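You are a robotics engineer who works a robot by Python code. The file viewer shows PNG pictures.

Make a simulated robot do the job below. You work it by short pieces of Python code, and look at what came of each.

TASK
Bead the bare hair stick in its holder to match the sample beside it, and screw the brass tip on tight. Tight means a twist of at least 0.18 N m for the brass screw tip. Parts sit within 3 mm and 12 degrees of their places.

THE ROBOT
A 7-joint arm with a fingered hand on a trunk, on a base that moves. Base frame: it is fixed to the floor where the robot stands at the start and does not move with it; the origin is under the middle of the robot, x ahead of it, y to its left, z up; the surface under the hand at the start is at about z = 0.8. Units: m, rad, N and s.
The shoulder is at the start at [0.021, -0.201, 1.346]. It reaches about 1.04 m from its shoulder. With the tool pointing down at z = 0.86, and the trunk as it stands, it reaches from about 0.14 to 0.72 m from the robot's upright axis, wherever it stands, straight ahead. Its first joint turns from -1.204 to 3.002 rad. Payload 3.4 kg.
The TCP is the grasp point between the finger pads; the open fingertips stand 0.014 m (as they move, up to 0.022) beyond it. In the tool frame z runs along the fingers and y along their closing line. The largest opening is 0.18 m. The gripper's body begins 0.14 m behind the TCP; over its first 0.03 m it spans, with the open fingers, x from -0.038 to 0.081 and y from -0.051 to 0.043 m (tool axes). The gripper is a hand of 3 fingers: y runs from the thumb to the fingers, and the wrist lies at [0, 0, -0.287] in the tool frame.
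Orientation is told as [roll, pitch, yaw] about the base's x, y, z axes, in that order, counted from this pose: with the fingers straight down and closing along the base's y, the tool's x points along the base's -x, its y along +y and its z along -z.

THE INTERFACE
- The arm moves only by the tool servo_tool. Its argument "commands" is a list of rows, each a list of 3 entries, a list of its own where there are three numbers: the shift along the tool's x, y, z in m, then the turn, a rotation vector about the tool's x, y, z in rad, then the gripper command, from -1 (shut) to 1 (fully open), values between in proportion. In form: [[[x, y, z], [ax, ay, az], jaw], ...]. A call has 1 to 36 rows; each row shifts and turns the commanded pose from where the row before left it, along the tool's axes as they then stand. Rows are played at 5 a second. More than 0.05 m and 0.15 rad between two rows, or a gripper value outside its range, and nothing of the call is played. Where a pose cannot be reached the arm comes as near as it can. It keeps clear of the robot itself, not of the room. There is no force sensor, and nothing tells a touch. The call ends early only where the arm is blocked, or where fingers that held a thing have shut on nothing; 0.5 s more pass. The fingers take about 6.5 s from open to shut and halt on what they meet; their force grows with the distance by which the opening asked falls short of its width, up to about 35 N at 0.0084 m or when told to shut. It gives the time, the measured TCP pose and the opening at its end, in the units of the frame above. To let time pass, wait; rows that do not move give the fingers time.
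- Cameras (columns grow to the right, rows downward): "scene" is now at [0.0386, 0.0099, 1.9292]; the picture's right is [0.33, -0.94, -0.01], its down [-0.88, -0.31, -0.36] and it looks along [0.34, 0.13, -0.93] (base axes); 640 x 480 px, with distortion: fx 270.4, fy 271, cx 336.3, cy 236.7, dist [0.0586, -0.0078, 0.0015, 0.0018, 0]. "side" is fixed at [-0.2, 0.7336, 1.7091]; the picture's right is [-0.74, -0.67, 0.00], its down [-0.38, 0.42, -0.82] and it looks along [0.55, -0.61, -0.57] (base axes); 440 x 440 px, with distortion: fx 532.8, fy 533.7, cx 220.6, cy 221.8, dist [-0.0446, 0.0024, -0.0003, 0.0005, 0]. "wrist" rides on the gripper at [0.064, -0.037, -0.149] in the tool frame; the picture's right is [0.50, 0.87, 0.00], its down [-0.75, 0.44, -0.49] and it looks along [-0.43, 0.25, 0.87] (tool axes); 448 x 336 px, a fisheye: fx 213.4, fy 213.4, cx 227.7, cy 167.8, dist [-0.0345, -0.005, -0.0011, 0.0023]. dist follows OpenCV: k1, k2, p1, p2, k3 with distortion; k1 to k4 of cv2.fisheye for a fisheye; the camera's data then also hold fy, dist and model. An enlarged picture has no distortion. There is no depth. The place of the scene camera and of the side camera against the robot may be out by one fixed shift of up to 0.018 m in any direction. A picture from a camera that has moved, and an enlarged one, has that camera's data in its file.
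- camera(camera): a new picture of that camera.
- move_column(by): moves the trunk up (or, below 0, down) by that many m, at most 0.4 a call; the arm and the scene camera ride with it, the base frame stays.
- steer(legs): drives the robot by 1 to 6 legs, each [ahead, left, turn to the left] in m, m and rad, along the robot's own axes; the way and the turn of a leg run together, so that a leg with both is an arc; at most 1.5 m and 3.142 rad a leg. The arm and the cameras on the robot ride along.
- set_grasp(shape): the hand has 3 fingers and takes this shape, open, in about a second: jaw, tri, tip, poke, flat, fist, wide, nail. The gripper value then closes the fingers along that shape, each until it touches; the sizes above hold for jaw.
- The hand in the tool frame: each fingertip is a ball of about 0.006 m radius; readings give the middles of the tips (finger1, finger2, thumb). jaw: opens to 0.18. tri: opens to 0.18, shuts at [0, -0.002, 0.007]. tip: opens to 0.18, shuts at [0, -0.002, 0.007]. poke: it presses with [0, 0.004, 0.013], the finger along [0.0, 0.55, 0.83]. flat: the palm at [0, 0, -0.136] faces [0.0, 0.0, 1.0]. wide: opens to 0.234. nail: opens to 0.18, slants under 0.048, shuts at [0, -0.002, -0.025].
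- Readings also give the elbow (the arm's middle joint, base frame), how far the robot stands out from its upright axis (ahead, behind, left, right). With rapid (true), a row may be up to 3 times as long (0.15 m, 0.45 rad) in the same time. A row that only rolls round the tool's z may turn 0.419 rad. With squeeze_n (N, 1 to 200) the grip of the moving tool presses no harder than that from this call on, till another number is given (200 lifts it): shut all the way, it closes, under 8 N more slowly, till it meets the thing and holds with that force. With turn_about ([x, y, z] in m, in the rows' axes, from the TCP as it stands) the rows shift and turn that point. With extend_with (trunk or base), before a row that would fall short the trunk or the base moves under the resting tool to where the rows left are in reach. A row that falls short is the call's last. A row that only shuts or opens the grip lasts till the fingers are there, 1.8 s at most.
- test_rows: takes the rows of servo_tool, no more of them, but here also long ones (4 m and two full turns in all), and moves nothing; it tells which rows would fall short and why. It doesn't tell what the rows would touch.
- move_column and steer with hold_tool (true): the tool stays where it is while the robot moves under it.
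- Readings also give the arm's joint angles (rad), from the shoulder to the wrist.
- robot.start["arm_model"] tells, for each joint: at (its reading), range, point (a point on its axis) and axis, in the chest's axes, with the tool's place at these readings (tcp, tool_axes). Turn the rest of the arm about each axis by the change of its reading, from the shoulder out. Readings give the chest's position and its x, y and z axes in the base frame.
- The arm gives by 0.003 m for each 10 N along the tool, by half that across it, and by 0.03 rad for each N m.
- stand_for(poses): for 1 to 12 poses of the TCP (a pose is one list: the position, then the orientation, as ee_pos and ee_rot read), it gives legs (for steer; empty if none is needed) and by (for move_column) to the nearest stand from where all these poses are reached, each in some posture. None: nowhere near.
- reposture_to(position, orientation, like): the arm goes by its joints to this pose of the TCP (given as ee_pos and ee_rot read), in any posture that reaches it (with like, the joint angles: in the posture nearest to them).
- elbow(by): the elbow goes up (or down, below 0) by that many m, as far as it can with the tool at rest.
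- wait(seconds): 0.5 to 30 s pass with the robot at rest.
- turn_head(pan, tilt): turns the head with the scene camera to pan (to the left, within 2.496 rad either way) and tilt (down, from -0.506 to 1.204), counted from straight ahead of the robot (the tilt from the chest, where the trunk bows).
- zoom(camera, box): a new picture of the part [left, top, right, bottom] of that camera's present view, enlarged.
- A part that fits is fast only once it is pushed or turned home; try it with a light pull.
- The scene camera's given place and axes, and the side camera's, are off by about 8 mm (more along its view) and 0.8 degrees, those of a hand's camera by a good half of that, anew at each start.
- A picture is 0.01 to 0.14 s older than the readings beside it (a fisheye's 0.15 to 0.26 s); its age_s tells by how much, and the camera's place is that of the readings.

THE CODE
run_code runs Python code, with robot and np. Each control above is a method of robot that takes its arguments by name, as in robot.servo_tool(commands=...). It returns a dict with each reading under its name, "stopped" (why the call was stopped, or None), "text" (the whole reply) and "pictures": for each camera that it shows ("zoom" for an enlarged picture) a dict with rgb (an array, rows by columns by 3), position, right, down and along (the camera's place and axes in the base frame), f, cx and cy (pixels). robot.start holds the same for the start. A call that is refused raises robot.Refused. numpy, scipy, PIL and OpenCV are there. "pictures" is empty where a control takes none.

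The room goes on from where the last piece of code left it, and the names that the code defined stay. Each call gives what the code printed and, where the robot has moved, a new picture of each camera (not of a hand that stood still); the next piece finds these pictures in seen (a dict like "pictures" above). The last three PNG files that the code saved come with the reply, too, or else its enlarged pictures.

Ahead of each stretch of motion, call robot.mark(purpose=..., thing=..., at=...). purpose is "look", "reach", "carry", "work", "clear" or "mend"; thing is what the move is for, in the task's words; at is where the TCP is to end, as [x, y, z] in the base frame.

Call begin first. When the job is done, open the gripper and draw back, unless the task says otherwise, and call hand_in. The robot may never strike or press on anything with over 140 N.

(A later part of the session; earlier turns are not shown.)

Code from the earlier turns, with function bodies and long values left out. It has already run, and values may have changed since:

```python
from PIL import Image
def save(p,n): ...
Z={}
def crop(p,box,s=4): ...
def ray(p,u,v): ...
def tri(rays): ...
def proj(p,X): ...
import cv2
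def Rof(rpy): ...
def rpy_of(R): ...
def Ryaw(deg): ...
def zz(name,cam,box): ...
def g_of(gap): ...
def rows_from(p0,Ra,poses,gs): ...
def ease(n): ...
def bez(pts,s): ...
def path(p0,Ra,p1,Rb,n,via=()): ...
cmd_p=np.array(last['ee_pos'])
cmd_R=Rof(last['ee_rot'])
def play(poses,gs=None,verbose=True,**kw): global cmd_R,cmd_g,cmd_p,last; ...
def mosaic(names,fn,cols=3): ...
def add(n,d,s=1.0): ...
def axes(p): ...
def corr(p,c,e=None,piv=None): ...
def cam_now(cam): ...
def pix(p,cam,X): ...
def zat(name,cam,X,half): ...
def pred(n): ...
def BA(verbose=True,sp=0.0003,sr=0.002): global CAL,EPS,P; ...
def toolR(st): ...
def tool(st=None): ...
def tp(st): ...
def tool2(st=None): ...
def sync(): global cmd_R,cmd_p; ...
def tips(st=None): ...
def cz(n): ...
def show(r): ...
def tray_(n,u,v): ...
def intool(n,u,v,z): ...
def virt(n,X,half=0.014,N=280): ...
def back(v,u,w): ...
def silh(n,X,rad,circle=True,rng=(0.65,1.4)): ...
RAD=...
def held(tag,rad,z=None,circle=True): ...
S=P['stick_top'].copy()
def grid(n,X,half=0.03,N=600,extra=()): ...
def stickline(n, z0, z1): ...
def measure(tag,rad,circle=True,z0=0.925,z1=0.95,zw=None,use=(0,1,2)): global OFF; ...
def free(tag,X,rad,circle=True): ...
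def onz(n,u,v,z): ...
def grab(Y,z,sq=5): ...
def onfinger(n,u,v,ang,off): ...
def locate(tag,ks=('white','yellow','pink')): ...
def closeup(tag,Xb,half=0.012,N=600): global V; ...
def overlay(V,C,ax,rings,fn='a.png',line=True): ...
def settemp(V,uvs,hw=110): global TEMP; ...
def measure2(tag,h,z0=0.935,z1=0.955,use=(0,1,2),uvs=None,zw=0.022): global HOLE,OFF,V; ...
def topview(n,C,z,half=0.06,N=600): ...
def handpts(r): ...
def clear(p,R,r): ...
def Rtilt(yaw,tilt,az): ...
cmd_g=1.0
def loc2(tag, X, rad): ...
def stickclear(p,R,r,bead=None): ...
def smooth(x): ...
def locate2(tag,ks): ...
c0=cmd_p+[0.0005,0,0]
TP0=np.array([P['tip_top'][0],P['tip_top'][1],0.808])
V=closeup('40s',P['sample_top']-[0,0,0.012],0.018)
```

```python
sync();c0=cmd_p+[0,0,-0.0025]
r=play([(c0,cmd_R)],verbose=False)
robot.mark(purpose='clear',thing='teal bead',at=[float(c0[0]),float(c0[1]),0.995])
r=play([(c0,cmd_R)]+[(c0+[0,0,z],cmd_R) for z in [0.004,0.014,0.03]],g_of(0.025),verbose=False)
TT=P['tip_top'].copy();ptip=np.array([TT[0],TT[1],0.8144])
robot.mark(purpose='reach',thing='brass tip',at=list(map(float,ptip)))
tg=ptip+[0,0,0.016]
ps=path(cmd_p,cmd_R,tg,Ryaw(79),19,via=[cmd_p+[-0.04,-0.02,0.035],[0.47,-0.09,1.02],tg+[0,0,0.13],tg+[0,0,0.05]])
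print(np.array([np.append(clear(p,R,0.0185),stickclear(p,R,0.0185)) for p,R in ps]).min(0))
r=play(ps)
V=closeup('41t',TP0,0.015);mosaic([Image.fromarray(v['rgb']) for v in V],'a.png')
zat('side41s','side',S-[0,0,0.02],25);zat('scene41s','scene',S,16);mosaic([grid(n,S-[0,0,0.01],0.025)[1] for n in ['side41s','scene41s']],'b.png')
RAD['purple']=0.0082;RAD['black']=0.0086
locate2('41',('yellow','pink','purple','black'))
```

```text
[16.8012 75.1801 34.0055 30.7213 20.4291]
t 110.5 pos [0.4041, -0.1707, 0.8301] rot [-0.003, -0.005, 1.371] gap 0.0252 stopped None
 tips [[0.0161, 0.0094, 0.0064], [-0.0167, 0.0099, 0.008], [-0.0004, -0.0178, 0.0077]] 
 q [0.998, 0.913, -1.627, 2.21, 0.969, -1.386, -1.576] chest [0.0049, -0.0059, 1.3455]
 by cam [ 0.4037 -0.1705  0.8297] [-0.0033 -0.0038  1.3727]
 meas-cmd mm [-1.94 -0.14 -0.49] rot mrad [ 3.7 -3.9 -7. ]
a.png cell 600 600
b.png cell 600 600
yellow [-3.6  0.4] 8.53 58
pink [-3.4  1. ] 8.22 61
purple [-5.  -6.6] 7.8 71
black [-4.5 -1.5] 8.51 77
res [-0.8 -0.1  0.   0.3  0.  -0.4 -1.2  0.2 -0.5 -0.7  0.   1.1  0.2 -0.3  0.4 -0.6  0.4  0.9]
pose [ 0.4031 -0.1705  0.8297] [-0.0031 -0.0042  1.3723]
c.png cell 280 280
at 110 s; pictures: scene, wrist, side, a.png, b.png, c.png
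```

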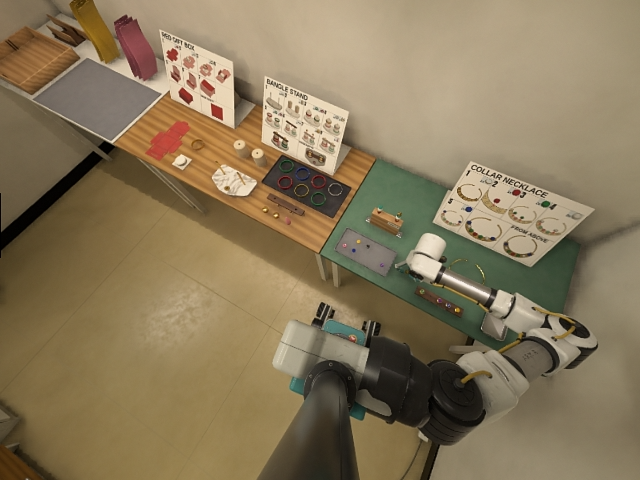

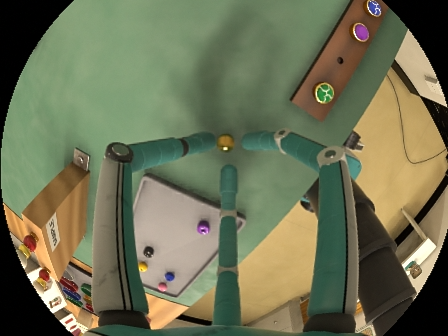

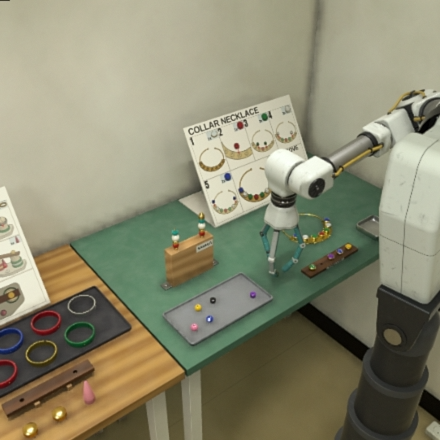

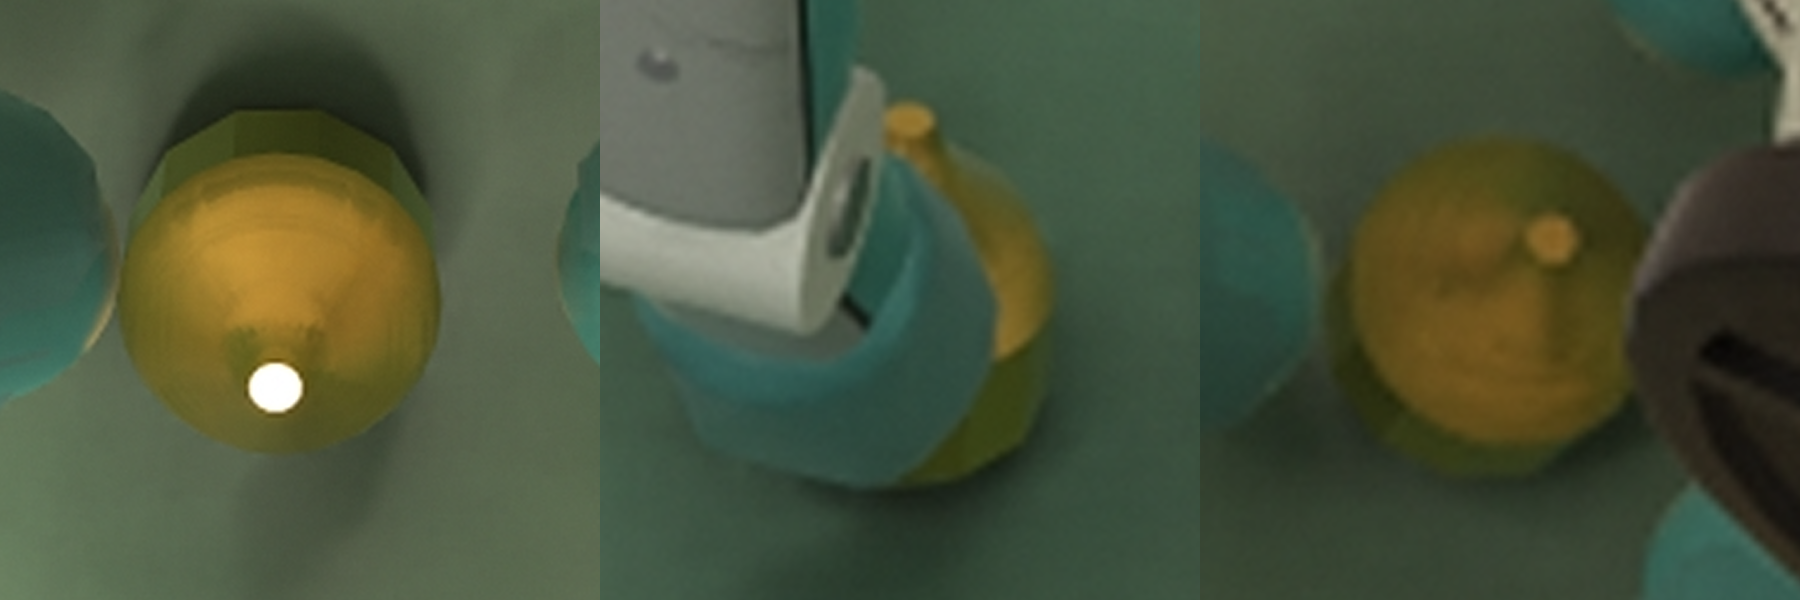

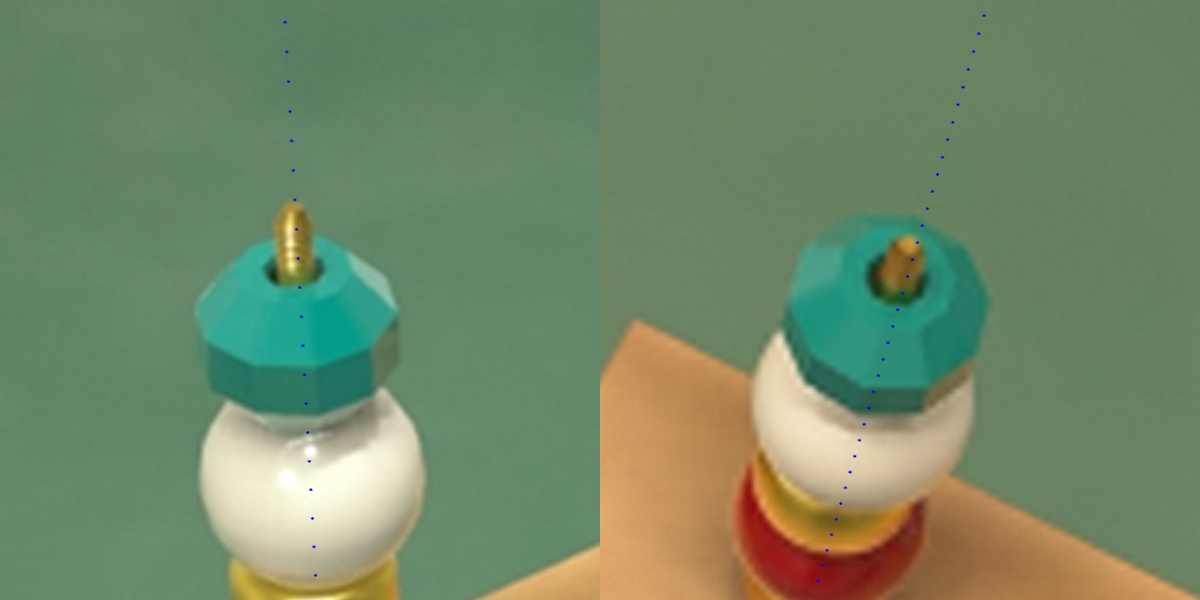

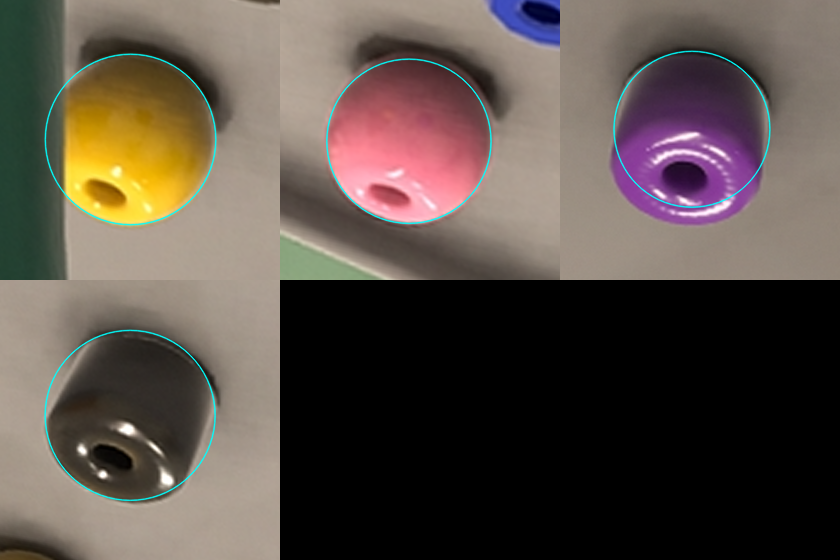

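```python
def disc(tag,X):
    zat('w'+tag,'wrist',X,30);v=virt('w'+tag,X,0.015,600);g=v['rgb'].min(2)
    n,lb,st,ce=cv2.connectedComponentsWithStats((g>225).astype('uint8'))
    ok=[i for i in range(1,n) if 1000<st[i,4]<4500 and abs(st[i,2]-st[i,3])<20]
    if not ok: print('no disc');return None,v
    i=min(ok,key=lambda i:np.linalg.norm(ce[i]-300));return ray(v,*ce[i]),v
(o,d),v=disc('41d',TT);Y=o+d*(TT[2]-o[2])/d[2];sync();print(Y,cmd_R.T@(Y-cmd_p))
r=play(path(cmd_p,cmd_R,[Y[0],Y[1],0.817],Ryaw(79),4))
locate2('42',('yellow','pink','black'))
(o,d),v=disc('42d',TT);Y=o+d*(TT[2]-o[2])/d[2];sync();print(Y,cmd_R.T@(Y-cmd_p))
zat('side42','side',TP0,25);pred('side42');mosaic([Image.fromarray(v['rgb']),'side42'],'a.png')
```

```text
[ 0.4061 -0.1706  0.8198] [-0.0005 -0.003   0.01  ]
t 111.6 pos [0.4067, -0.1687, 0.8173] rot [0.003, 0.008, 1.378] gap 0.0252 stopped None
 tips [[0.0161, 0.0094, 0.0064], [-0.0167, 0.0099, 0.008], [-0.0004, -0.0178, 0.0077]] 
 q [0.988, 0.89, -1.637, 2.171, 0.962, -1.377, -1.593] chest [0.0051, -0.0058, 1.3455]
 by cam [ 0.4058 -0.1705  0.8163] [0.0054 0.007  1.3804]
 meas-cmd mm [ 0.13  0.97 -0.22] rot mrad [-6.6  5.5  0.4]
yellow [ 1.6 -6.5] 8.51 40
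pink [ 0.6 -4.6] 8.24 59
black [ 0.8 -7.4] 8.25 75
res [ 0.2  1.9  1.9 -0.2 -1.  -0.8 -0.8 -0.3  0.6  1.   0.8  1.1 -0.   0.2  0.1  1.1]
pose [ 0.406  -0.169   0.8178] [0.0042 0.007  1.3794]
c.png cell 280 280
[ 0.4058 -0.1696  0.8198] [ 0.0007  0.0002 -0.002 ]
side42 f 4673.9 {'g_bl': (439.9, 187.0), 'purple': (19.2, 407.9), 'tip_top': (222.2, 189.8), 'F0': (278.7, 208.7), 'F1': (196.9, 257.8), 'F2': (176.0, 186.7)}
a.png cell 600 600
at 112 s; pictures: scene, wrist, side, c.png, a.png
```

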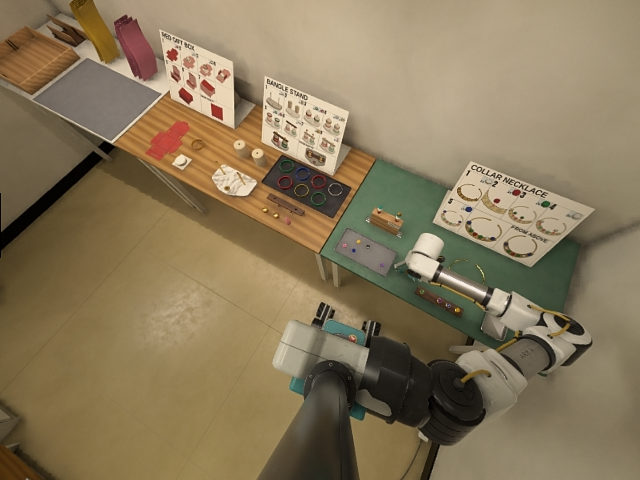

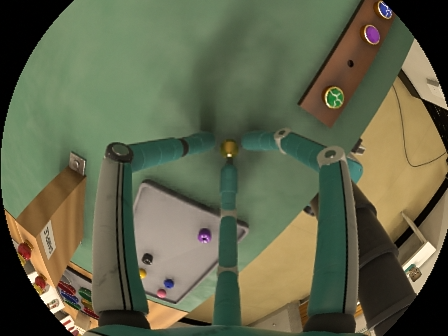

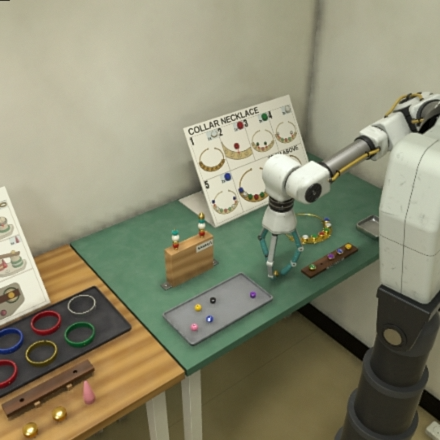

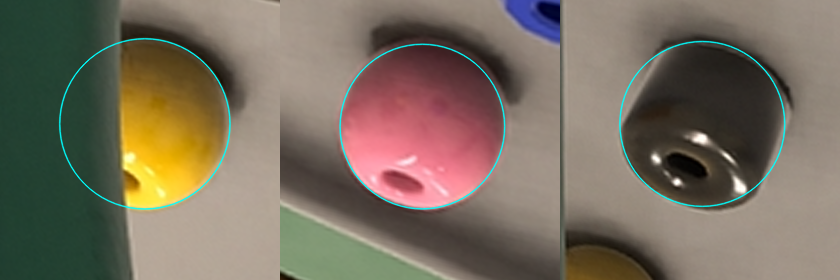

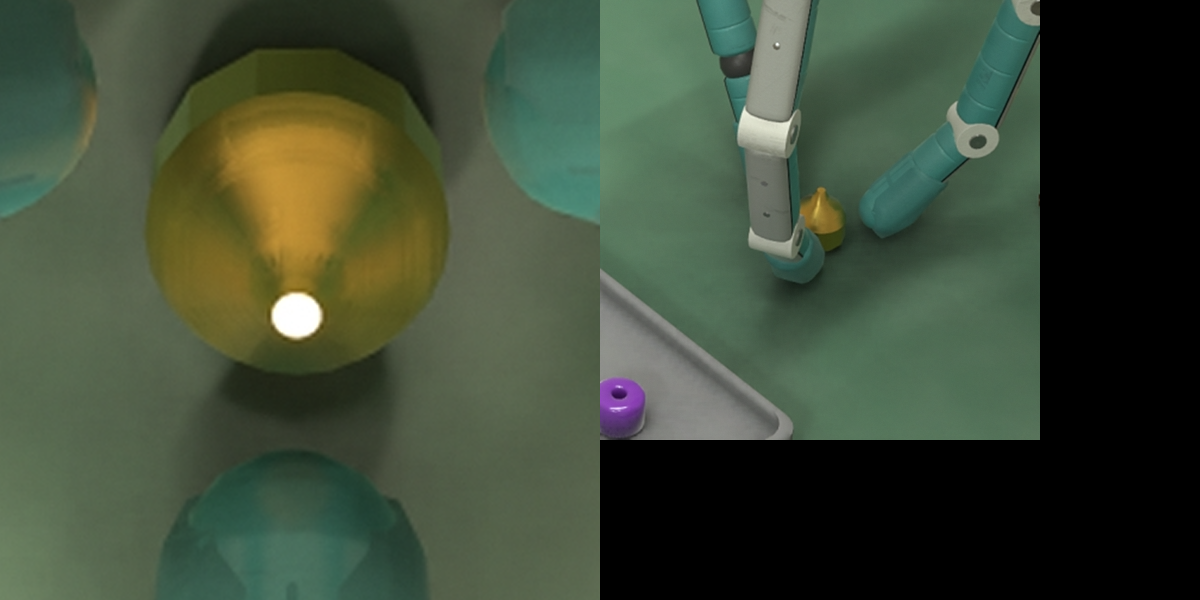

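```python
sync()
r=play(path(cmd_p,cmd_R,cmd_p+cmd_R@np.array([0.0004,0.0001,0.003]),cmd_R,2))
locate2('43',('yellow','pink','black'))
(o,d),v=disc('43d',TT);Y=o+d*(TT[2]-o[2])/d[2];sync();print(Y,cmd_R.T@(Y-cmd_p))
zat('side43','side',TP0,25);pred('side43');mosaic([Image.fromarray(v['rgb']),crop(Z['side43'],(120,120,320,320),3)],'a.png')
```

```text
t 112.3 pos [0.406, -0.1702, 0.8155] rot [0.003, 0.008, 1.378] gap 0.0252 stopped None
 tips [[0.0161, 0.0094, 0.0064], [-0.0167, 0.0099, 0.008], [-0.0004, -0.0178, 0.0077]] 
 q [0.986, 0.89, -1.637, 2.166, 0.958, -1.374, -1.597] chest [0.0049, -0.0059, 1.3455]
 by cam [ 0.4074 -0.1702  0.8136] [0.0033 0.0061 1.3819]
 meas-cmd mm [ 0.84 -0.83 -0.2 ] rot mrad [-0.2 -1.   0.6]
yellow [ 1.7 -1.6] 8.49 46
pink [ 0.7 -0.9] 8.26 62
black [ 2.6 -3.3] 8.52 75
res [-0.6  0.4  1.7 -0.7 -0.  -1.7  1.1  0.4 -0.6  0.9 -0.1  1.6  0.3 -0.5 -0.6  0.8]
pose [ 0.4069 -0.1699  0.815 ] [0.0031 0.007  1.3799]
c.png cell 280 280
[ 0.4058 -0.1705  0.8198] [ 0.0008  0.001  -0.0048]
side43 f 4673.9 {'g_bl': (439.9, 187.0), 'purple': (19.2, 407.9), 'tip_top': (222.2, 189.8), 'F0': (277.5, 213.1), 'F1': (195.9, 262.1), 'F2': (175.0, 191.0)}
a.png cell 600 600
at 112 s; pictures: scene, wrist, side, c.png, a.png
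```

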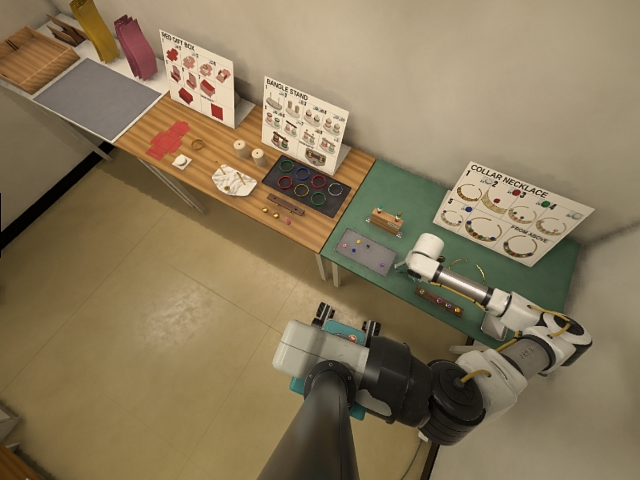

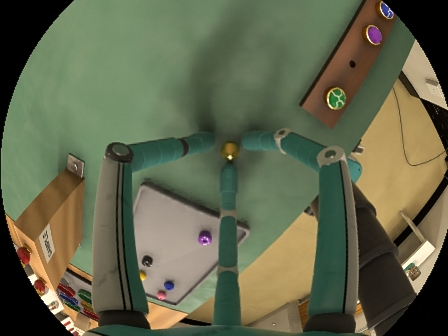

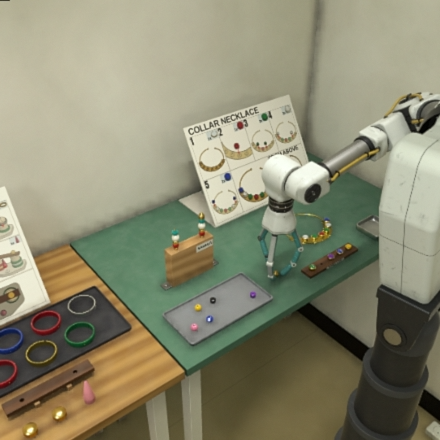

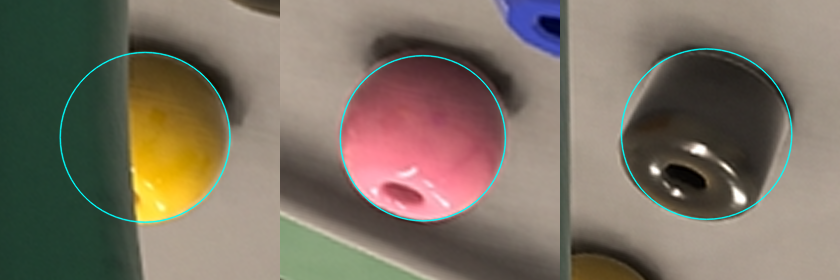

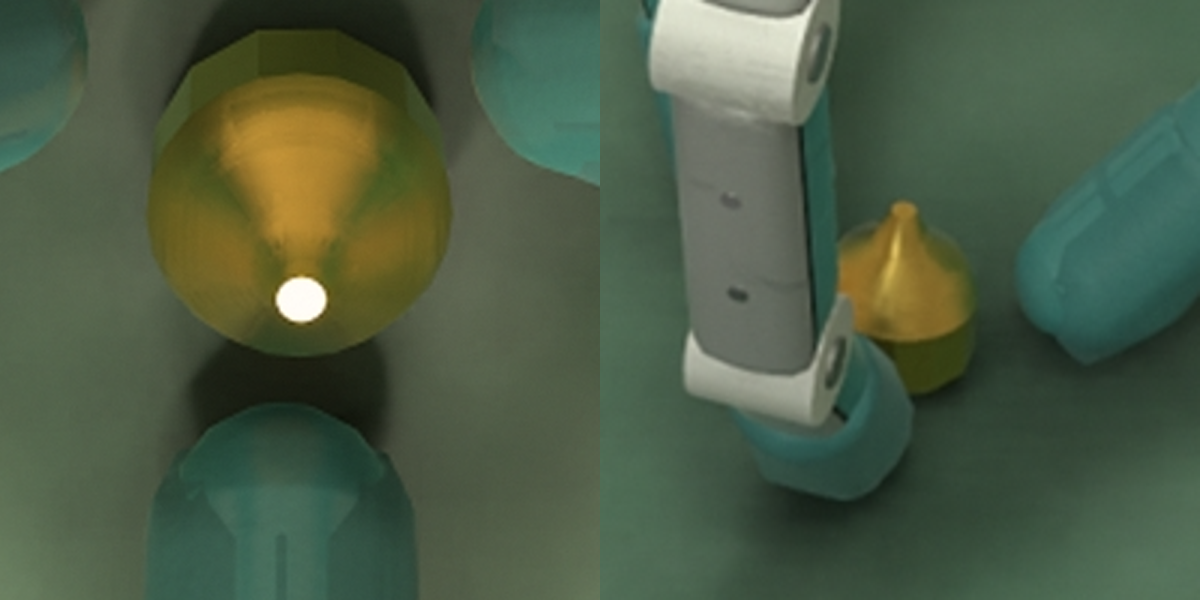

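```python
sync()
c0=cmd_p+cmd_R@np.array([0.0005,0.0006,0.0004])
r=play([(c0,cmd_R)]*4,[cmd_g,cmd_g,-1,-1],squeeze_n=5)
(o,d),v=disc('44d',TT);Y=o+d*(TT[2]-o[2])/d[2];sync();print(Y,cmd_R.T@(Y-cmd_p))
zat('side44','side',TP0,25);pred('side44');mosaic([Image.fromarray(v['rgb']),crop(Z['side44'],(120,120,320,320),3)],'a.png')
```

```text
t 113.8 pos [0.4077, -0.1711, 0.8146] rot [0.003, 0.008, 1.378] gap 0.0135 stopped None
 tips [[0.0111, 0.0063, 0.0072], [-0.0103, 0.0054, 0.0062], [0.0001, -0.0118, 0.0074]] 
 q [0.984, 0.89, -1.639, 2.166, 0.956, -1.372, -1.597] chest [0.005, -0.0058, 1.3454]
 by cam [ 0.4061 -0.1717  0.813 ] [0.0053 0.0077 1.3797]
 meas-cmd mm [ 0.66 -1.12 -0.78] rot mrad [-0.7  1.2 -1.1]
[ 0.4069 -0.1715  0.8198] [ 0.0002 -0.     -0.006 ]
side44 f 4673.9 {'g_bl': (439.9, 187.0), 'purple': (19.2, 407.9), 'tip_top': (222.2, 189.8), 'F0': (260.7, 217.0), 'F1': (205.1, 241.4), 'F2': (192.6, 200.6)}
a.png cell 600 600
at 114 s; pictures: scene, wrist, side, a.png
```

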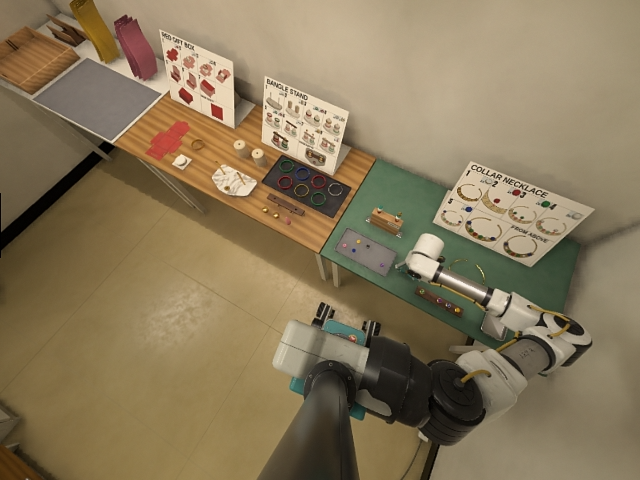

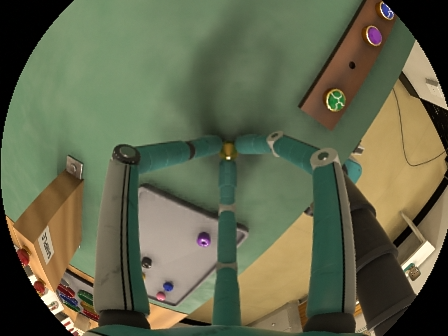

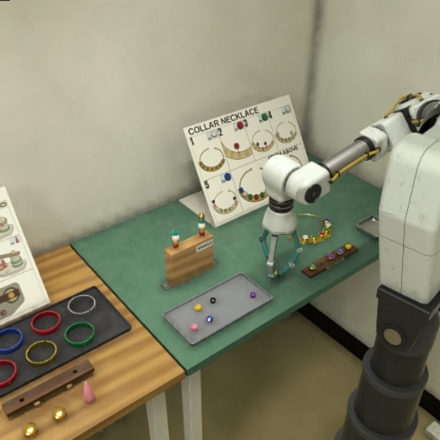

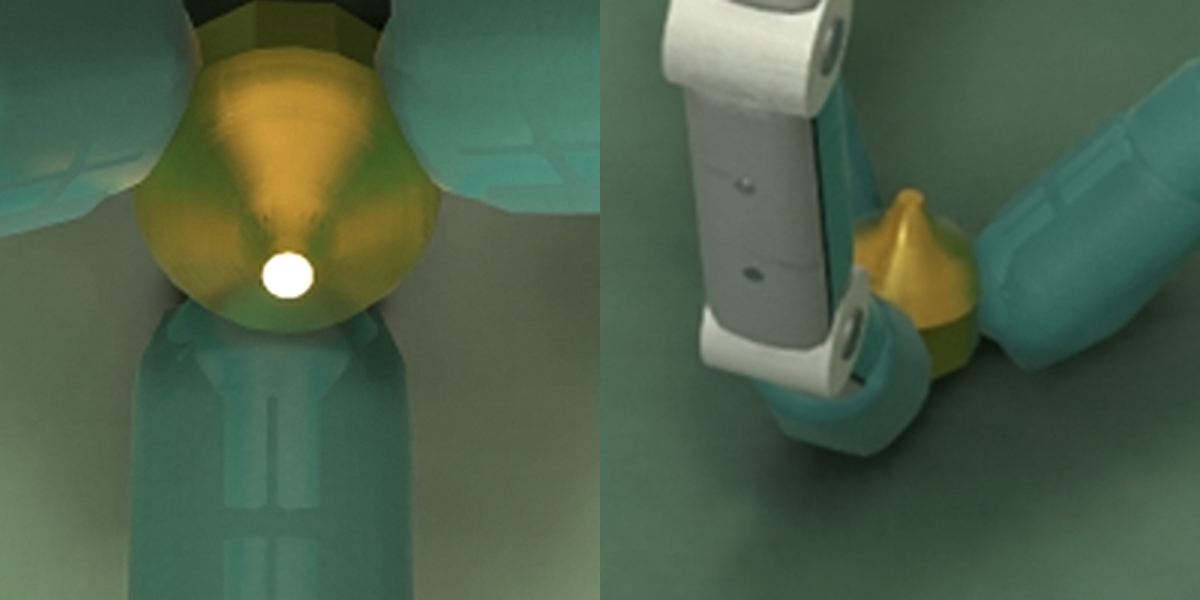

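```python
bt=np.array([0.0002,0,0.0058]);sync();Rg=Ryaw(125)
tg=np.array([S[0]-0.0003,S[1]+0.0005,0.9865])
ps=path(cmd_p,cmd_R,tg,Rg,24,via=[cmd_p+[0,0,0.08],cmd_p+[0.02,0.04,0.2],[0.5,-0.03,1.06],tg+[0,0,0.06],tg+[0,0,0.025]])
cl=np.array([np.append(clear(p,R,0.0135),stickclear(p,R,0.0135,0.0085)) for p,R in ps]);print(cl.min(0))
robot.mark(purpose='carry',thing='brass tip',at=[float(S[0]),float(S[1]),0.979])
r=play(ps);print(r['text'])
p,R=tool2();V=closeup('45c',p+R@bt,0.02);mosaic([Image.fromarray(v['rgb']) for v in V],'c.png')
mosaic([grid(n+'45c',S+[0,0,0.005],0.025)[1] for n in ['w','side','scene']],'a.png')
```

```text
[ 2.184  67.6012 27.495  39.7958  4.519 ]
t 119.0 pos [0.5789, 0.0187, 0.9858] rot [-0.004, -0.004, 2.184] gap 0.0141 stopped None
 tips [[0.0111, 0.0063, 0.0072], [-0.0099, 0.0045, 0.007], [0.0001, -0.0118, 0.0074]] 
 q [1.372, 0.335, -1.492, 1.653, 1.377, -1.595, -2.445] chest [0.0051, -0.0036, 1.3462]
 by cam [0.5787 0.0181 0.9865] [-0.0025 -0.0032  2.184 ]
 meas-cmd mm [-2.66  2.43 -0.34] rot mrad [ 4.8 -0.6  2.3]
time: 119.0
ee_pos: [0.5789, 0.0187, 0.9858]
ee_rot: [-0.004, -0.004, 2.184]
finger_gap: 0.0141
shape: jaw
fingertips: [[0.0111, 0.0063, 0.0072], [-0.0099, 0.0045, 0.007], [0.0001, -0.0118, 0.0074]]
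joint angles: [1.372, 0.335, -1.492, 1.653, 1.377, -1.595, -2.445]
elbow: [0.3876, -0.2971, 1.2754]
joints allow a turn about the tool's z of: [5.585, -0.524]
trunk travel left (down, up): [-0.452, 0.091]
robot x, y, heading: [0.0027, 0.0016, -0.001]
stands out: [0.671, 0.256, 0.239, 0.366]
chest position: [0.0051, -0.0036, 1.3462]
chest axes: [[1.0, 0.0, -0.0079], [0.0, 1.0, 0.0025], [0.0079, -0.0025, 1.0]]
head pan, tilt: [0.339, 1.201]
c.png cell 600 600
a.png cell 600 600
at 119 s; pictures: scene, wrist, side, c.png, a.png
```

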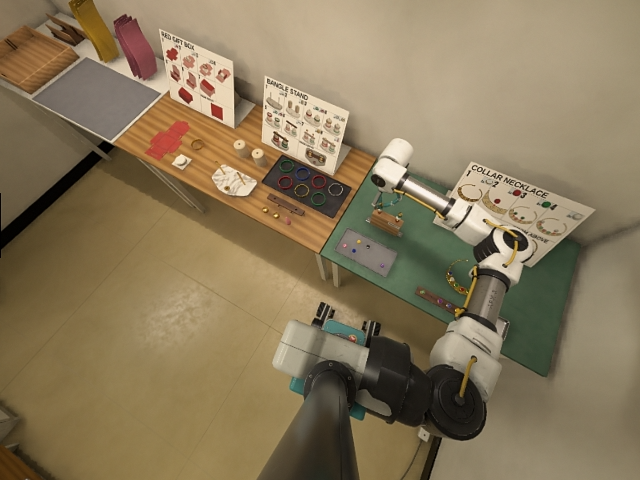

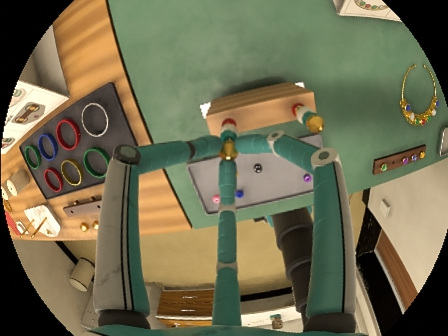

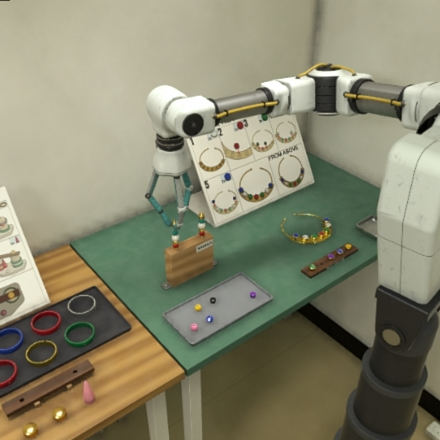

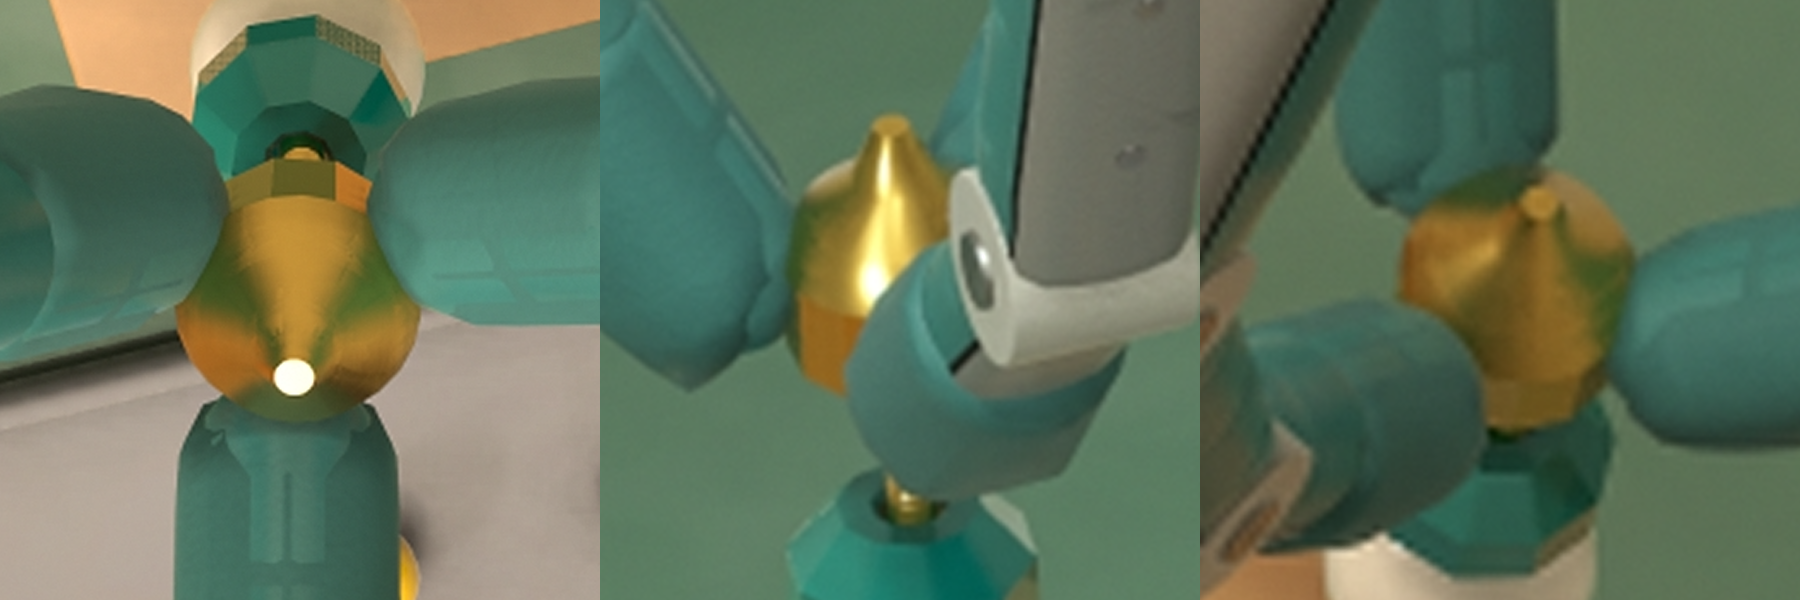

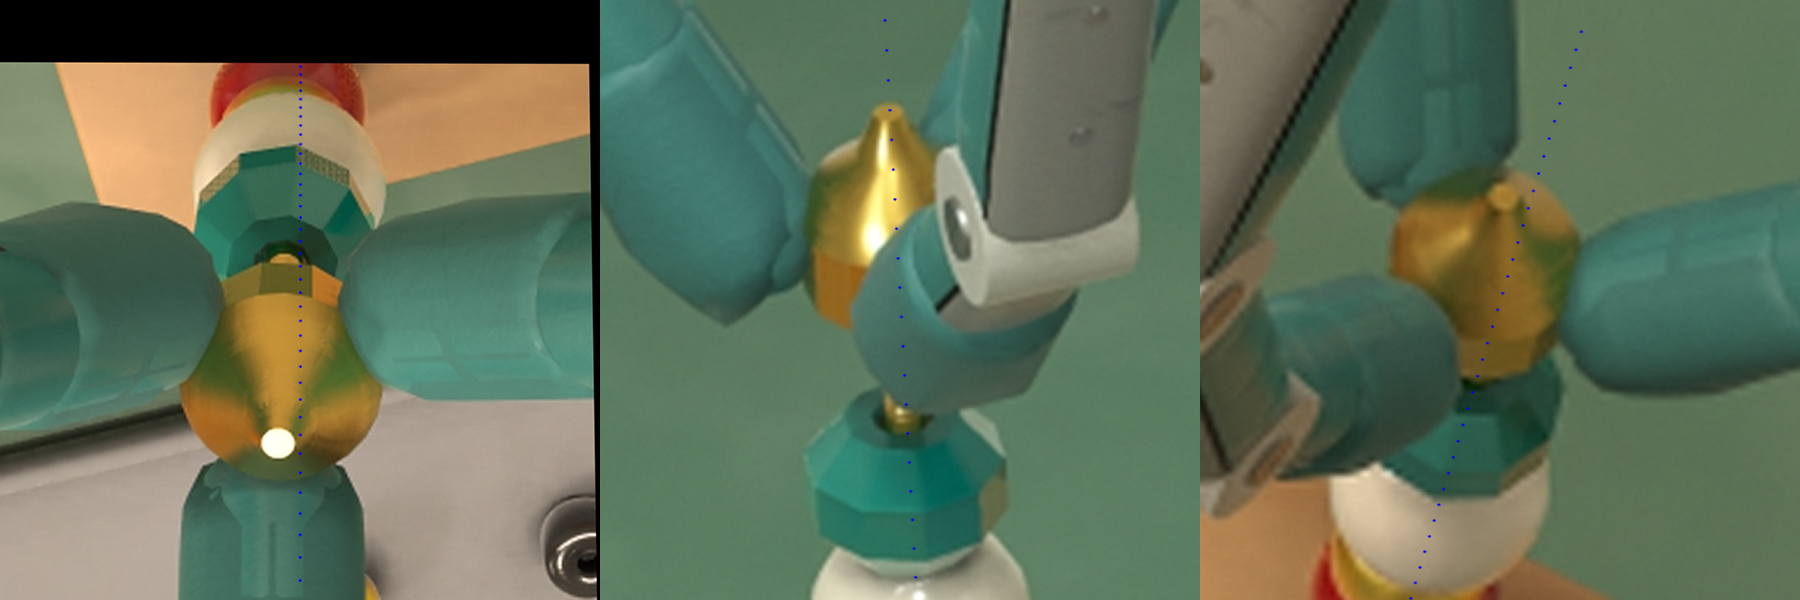

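```python
vs=[virt(n,S-[0,0,0.01],0.025,600) for n in ['side41s','scene41s']]
Sx,e=tri([ray(vs[0],293,205),ray(vs[1],308,245)]);print('stick top',Sx,e)
for n in ['side41s','scene41s']: print(stickline(n,0.9635,0.965))
rs=[ray(v,*uv) for v,uv in zip(V,[(293.5,377),(291,122.5),(340,206)])]
D,e=tri(rs[1:]);print('disc',D,e,tri(rs))
def latoff(rs,D):
    A=[];b=[]
    for (a,d),so in zip(rs,(-0.00022,-0.0006)):
        lat=np.cross(S-a,[0,0,1.]);lat/=np.linalg.norm(lat);X=a+d*((D-a)@d);A.append(lat[:2]);b.append((X-S)@lat-so)
    return np.append(np.linalg.solve(A,b),0),np.array(b)
print(latoff(rs[1:],D))
TR=[(0.0012,0),(0.008,-0.0101),(0.008,-0.0172)]
p,R=tool2();V[0]['off']=rs[0][0]+rs[0][1]*((D-rs[0][0])@rs[0][1])-D
overlay(V,D,[0,0,1],TR)
```

```text
stick top [0.5812 0.0161 0.968 ] [np.float64(9.949736554713316e-06), np.float64(9.949736554746637e-06)]
(array([-0.6713, -0.7412,  0.    ]), array([[ 0.9635, -0.0003]]))
(array([ 0.0322, -0.9995,  0.    ]), array([[ 0.9635, -0.0007]]))
disc [0.5792 0.0176 0.9941] [np.float64(0.0002779710872927808), np.float64(0.0002779710872928238)] (array([0.5796, 0.0177, 0.9938]), [np.float64(0.0005249872784810032), np.float64(0.0003249322380755408), np.float64(0.0004762984232478544)])
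(array([-0.0018,  0.0015,  0.    ]), array([ 0.0001, -0.0015]))
a.png cell 600 600
at 119 s; pictures: a.png
```

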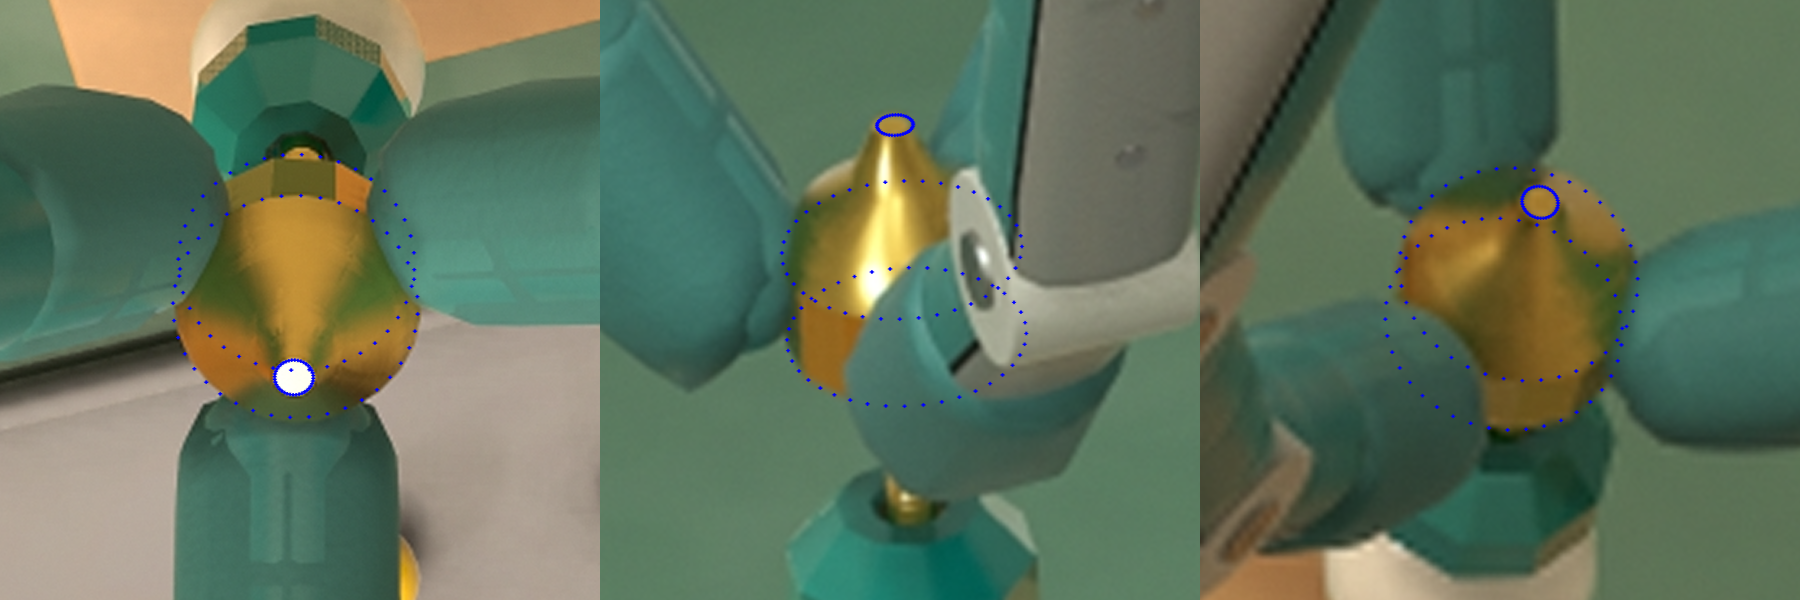

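```python
TT2=[cv2.getRectSubPix(v['rgb'],(81,81),uv) for v,uv in zip(V,[(293.5,377),(291,122.5),(340,206)])]
def measure3(tag,uvs=None):
    global V,D,OFF
    p,R=tool2();V=closeup(tag,p+R@bt,0.02)
    if uvs is None:
        uvs=[]
        for v,t in zip(V,TT2):
            pr=proj(v,p+R@np.array([0,0,-0.007])).astype(int);x0,y0=max(pr[0]-100,0),max(pr[1]-100,0)
            m=cv2.matchTemplate(v['rgb'][y0:pr[1]+100,x0:pr[0]+100],t,cv2.TM_CCOEFF_NORMED);_,sc,_,loc=cv2.minMaxLoc(m);uvs.append(np.array(loc)+40+[x0,y0]);print('match',round(sc,2),uvs[-1])
    rs=[ray(v,*uv) for v,uv in zip(V,uvs)];D,e=tri(rs[1:]);OFF,b=latoff(rs[1:],D)
    print('disc',D,np.round(e,4),'OFF mm',OFF*1000,'disc in tool',R.T@(D-p))
    for v,(a,d) in zip(V,rs): v['off']=a+d*((D-a)@d)-D
    overlay(V,D,[0,0,1],TR,'b.png');mosaic([grid(n+tag,S+[0,0,0.003],0.025)[1] for n in ['w','side','scene']],'a.png')
sync();r=play(path(cmd_p,cmd_R,cmd_p+[0.0016,-0.0013,-0.0045],cmd_R,3))
measure3('46')
```

```text
t 119.9 pos [0.5822, 0.0159, 0.9837] rot [-0.002, -0.004, 2.184] gap 0.0141 stopped None
 tips [[0.0111, 0.0063, 0.0072], [-0.0099, 0.0045, 0.007], [0.0001, -0.0118, 0.0074]] 
 q [1.368, 0.337, -1.494, 1.646, 1.374, -1.59, -2.454] chest [0.0052, -0.0036, 1.3462]
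 by cam [0.58   0.0154 0.9811] [-0.0023 -0.0034  2.1825]
 meas-cmd mm [ 0.7  -1.45  0.76] rot mrad [-0.5  1.  -0.7]
match 1.0 [294 377]
match 0.99 [281 133]
match 0.99 [332 200]
disc [0.582  0.0155 0.9897] [0.0002 0.0002] OFF mm [ 0.8517 -0.6378  0.    ] disc in tool [ 0.0006 -0.0007 -0.0073]
b.png cell 600 600
a.png cell 600 600
at 120 s; pictures: scene, wrist, side, b.png, a.png
```

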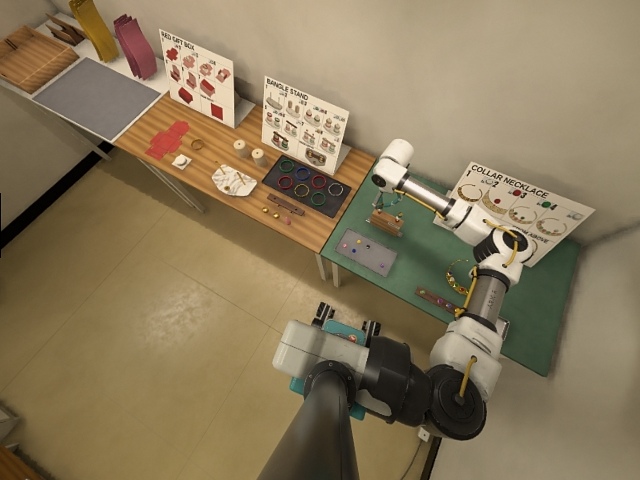

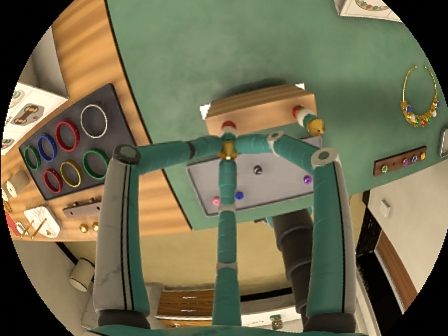

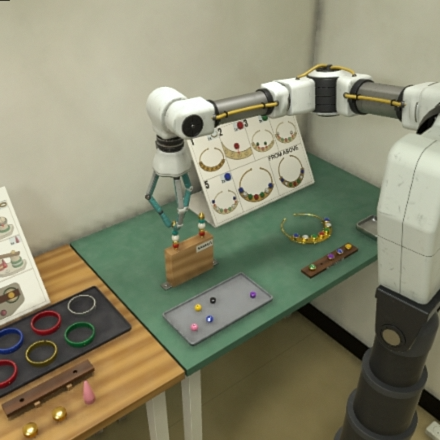

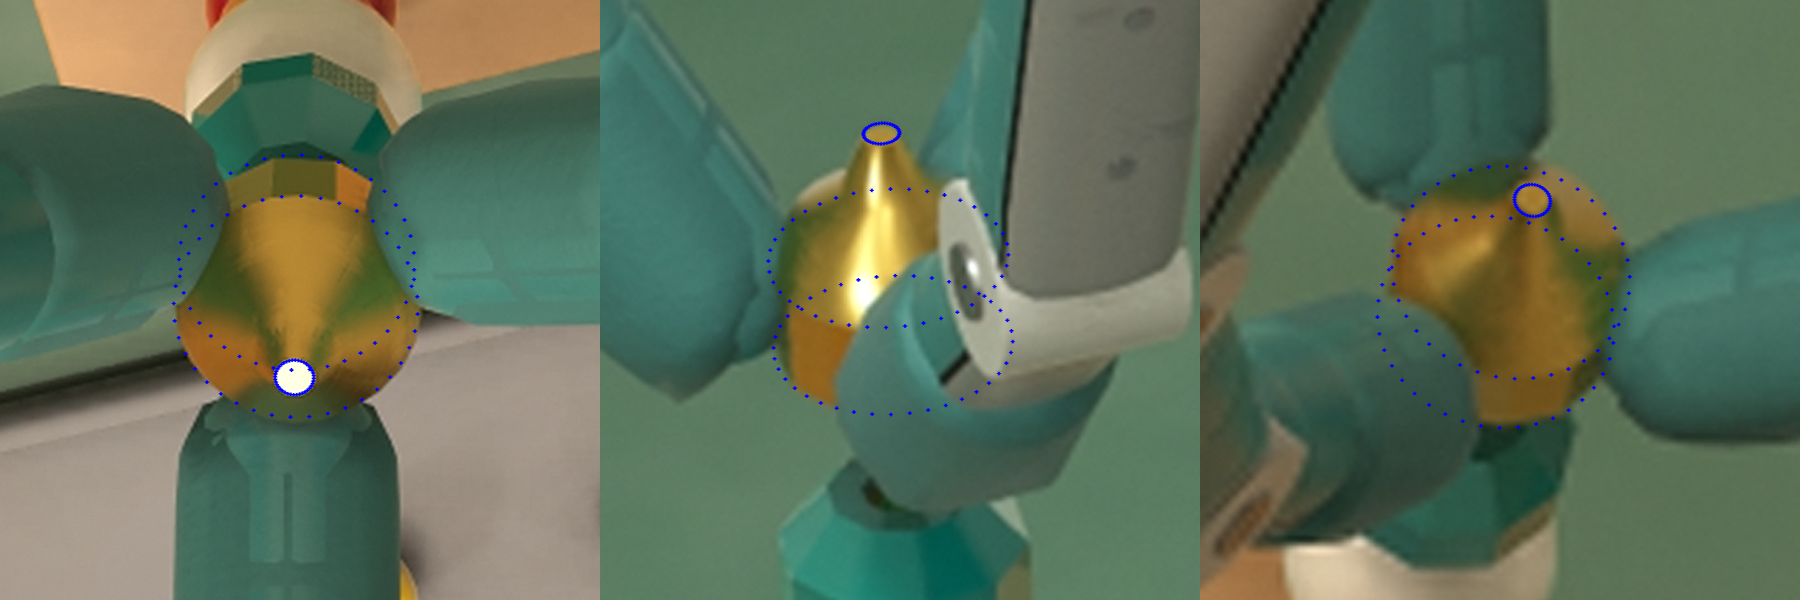

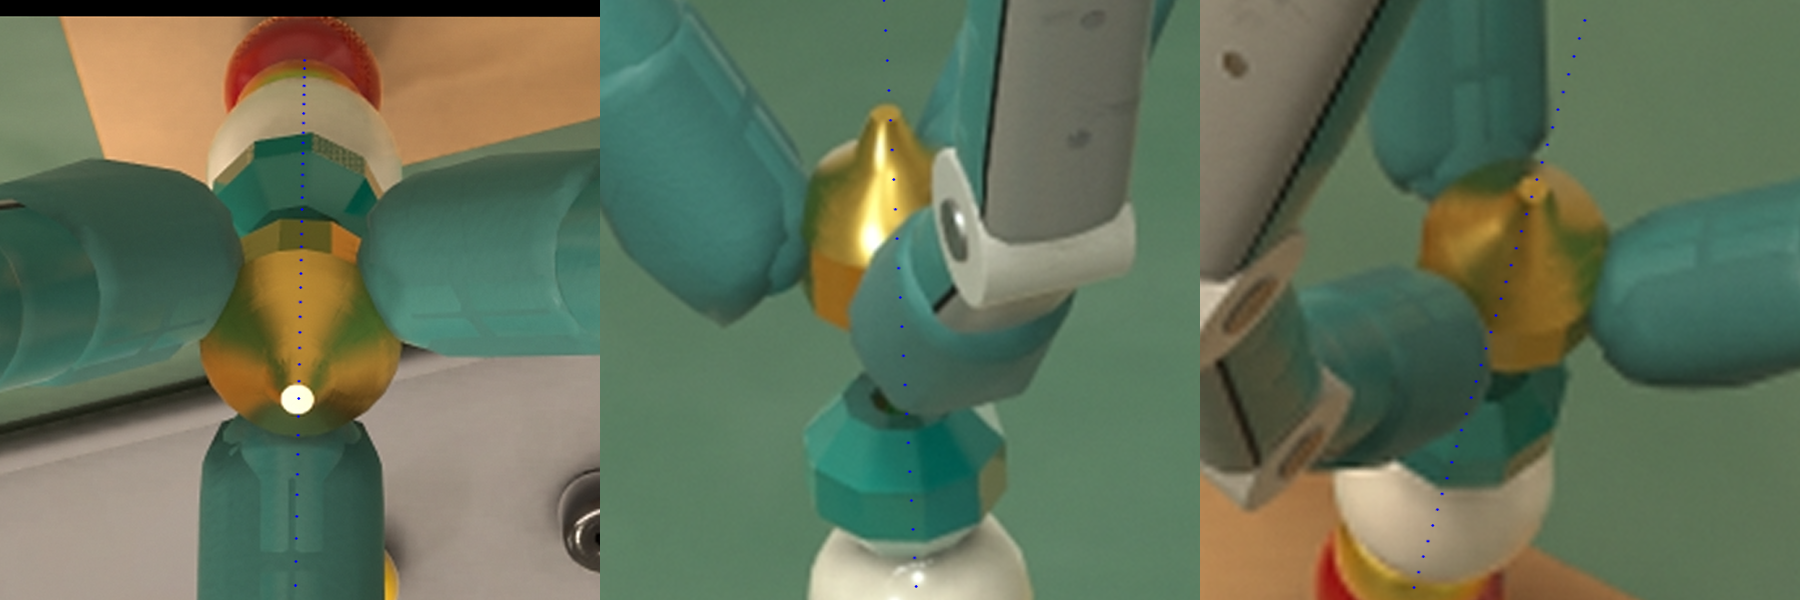

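```python
sync();c0=cmd_p+[-0.0007,0.0006,0]
r=play([(c0+[0,0,-0.0005],cmd_R),(c0+[0,0,-0.002],cmd_R)])
measure3('47')
```

```text
t 120.6 pos [0.5826, 0.017, 0.9812] rot [-0.002, -0.004, 2.184] gap 0.0141 stopped None
 tips [[0.0111, 0.0063, 0.0072], [-0.0094, 0.0061, 0.0068], [0.0001, -0.0118, 0.0074]] 
 q [1.365, 0.335, -1.496, 1.642, 1.37, -1.587, -2.456] chest [0.0052, -0.0037, 1.3462]
 by cam [0.5804 0.0151 0.9798] [-0.0028 -0.003   2.184 ]
 meas-cmd mm [ 1.12 -0.2   0.08] rot mrad [-0.  -0.3  0.7]
match 0.99 [294 376]
match 0.99 [286 136]
match 0.98 [333 203]
disc [0.5822 0.0157 0.9876] [0.0001 0.0001] OFF mm [ 0.9391 -0.3746  0.    ] disc in tool [ 0.0007 -0.0004 -0.0071]
b.png cell 600 600
a.png cell 600 600
at 121 s; pictures: scene, wrist, side, b.png, a.png
```

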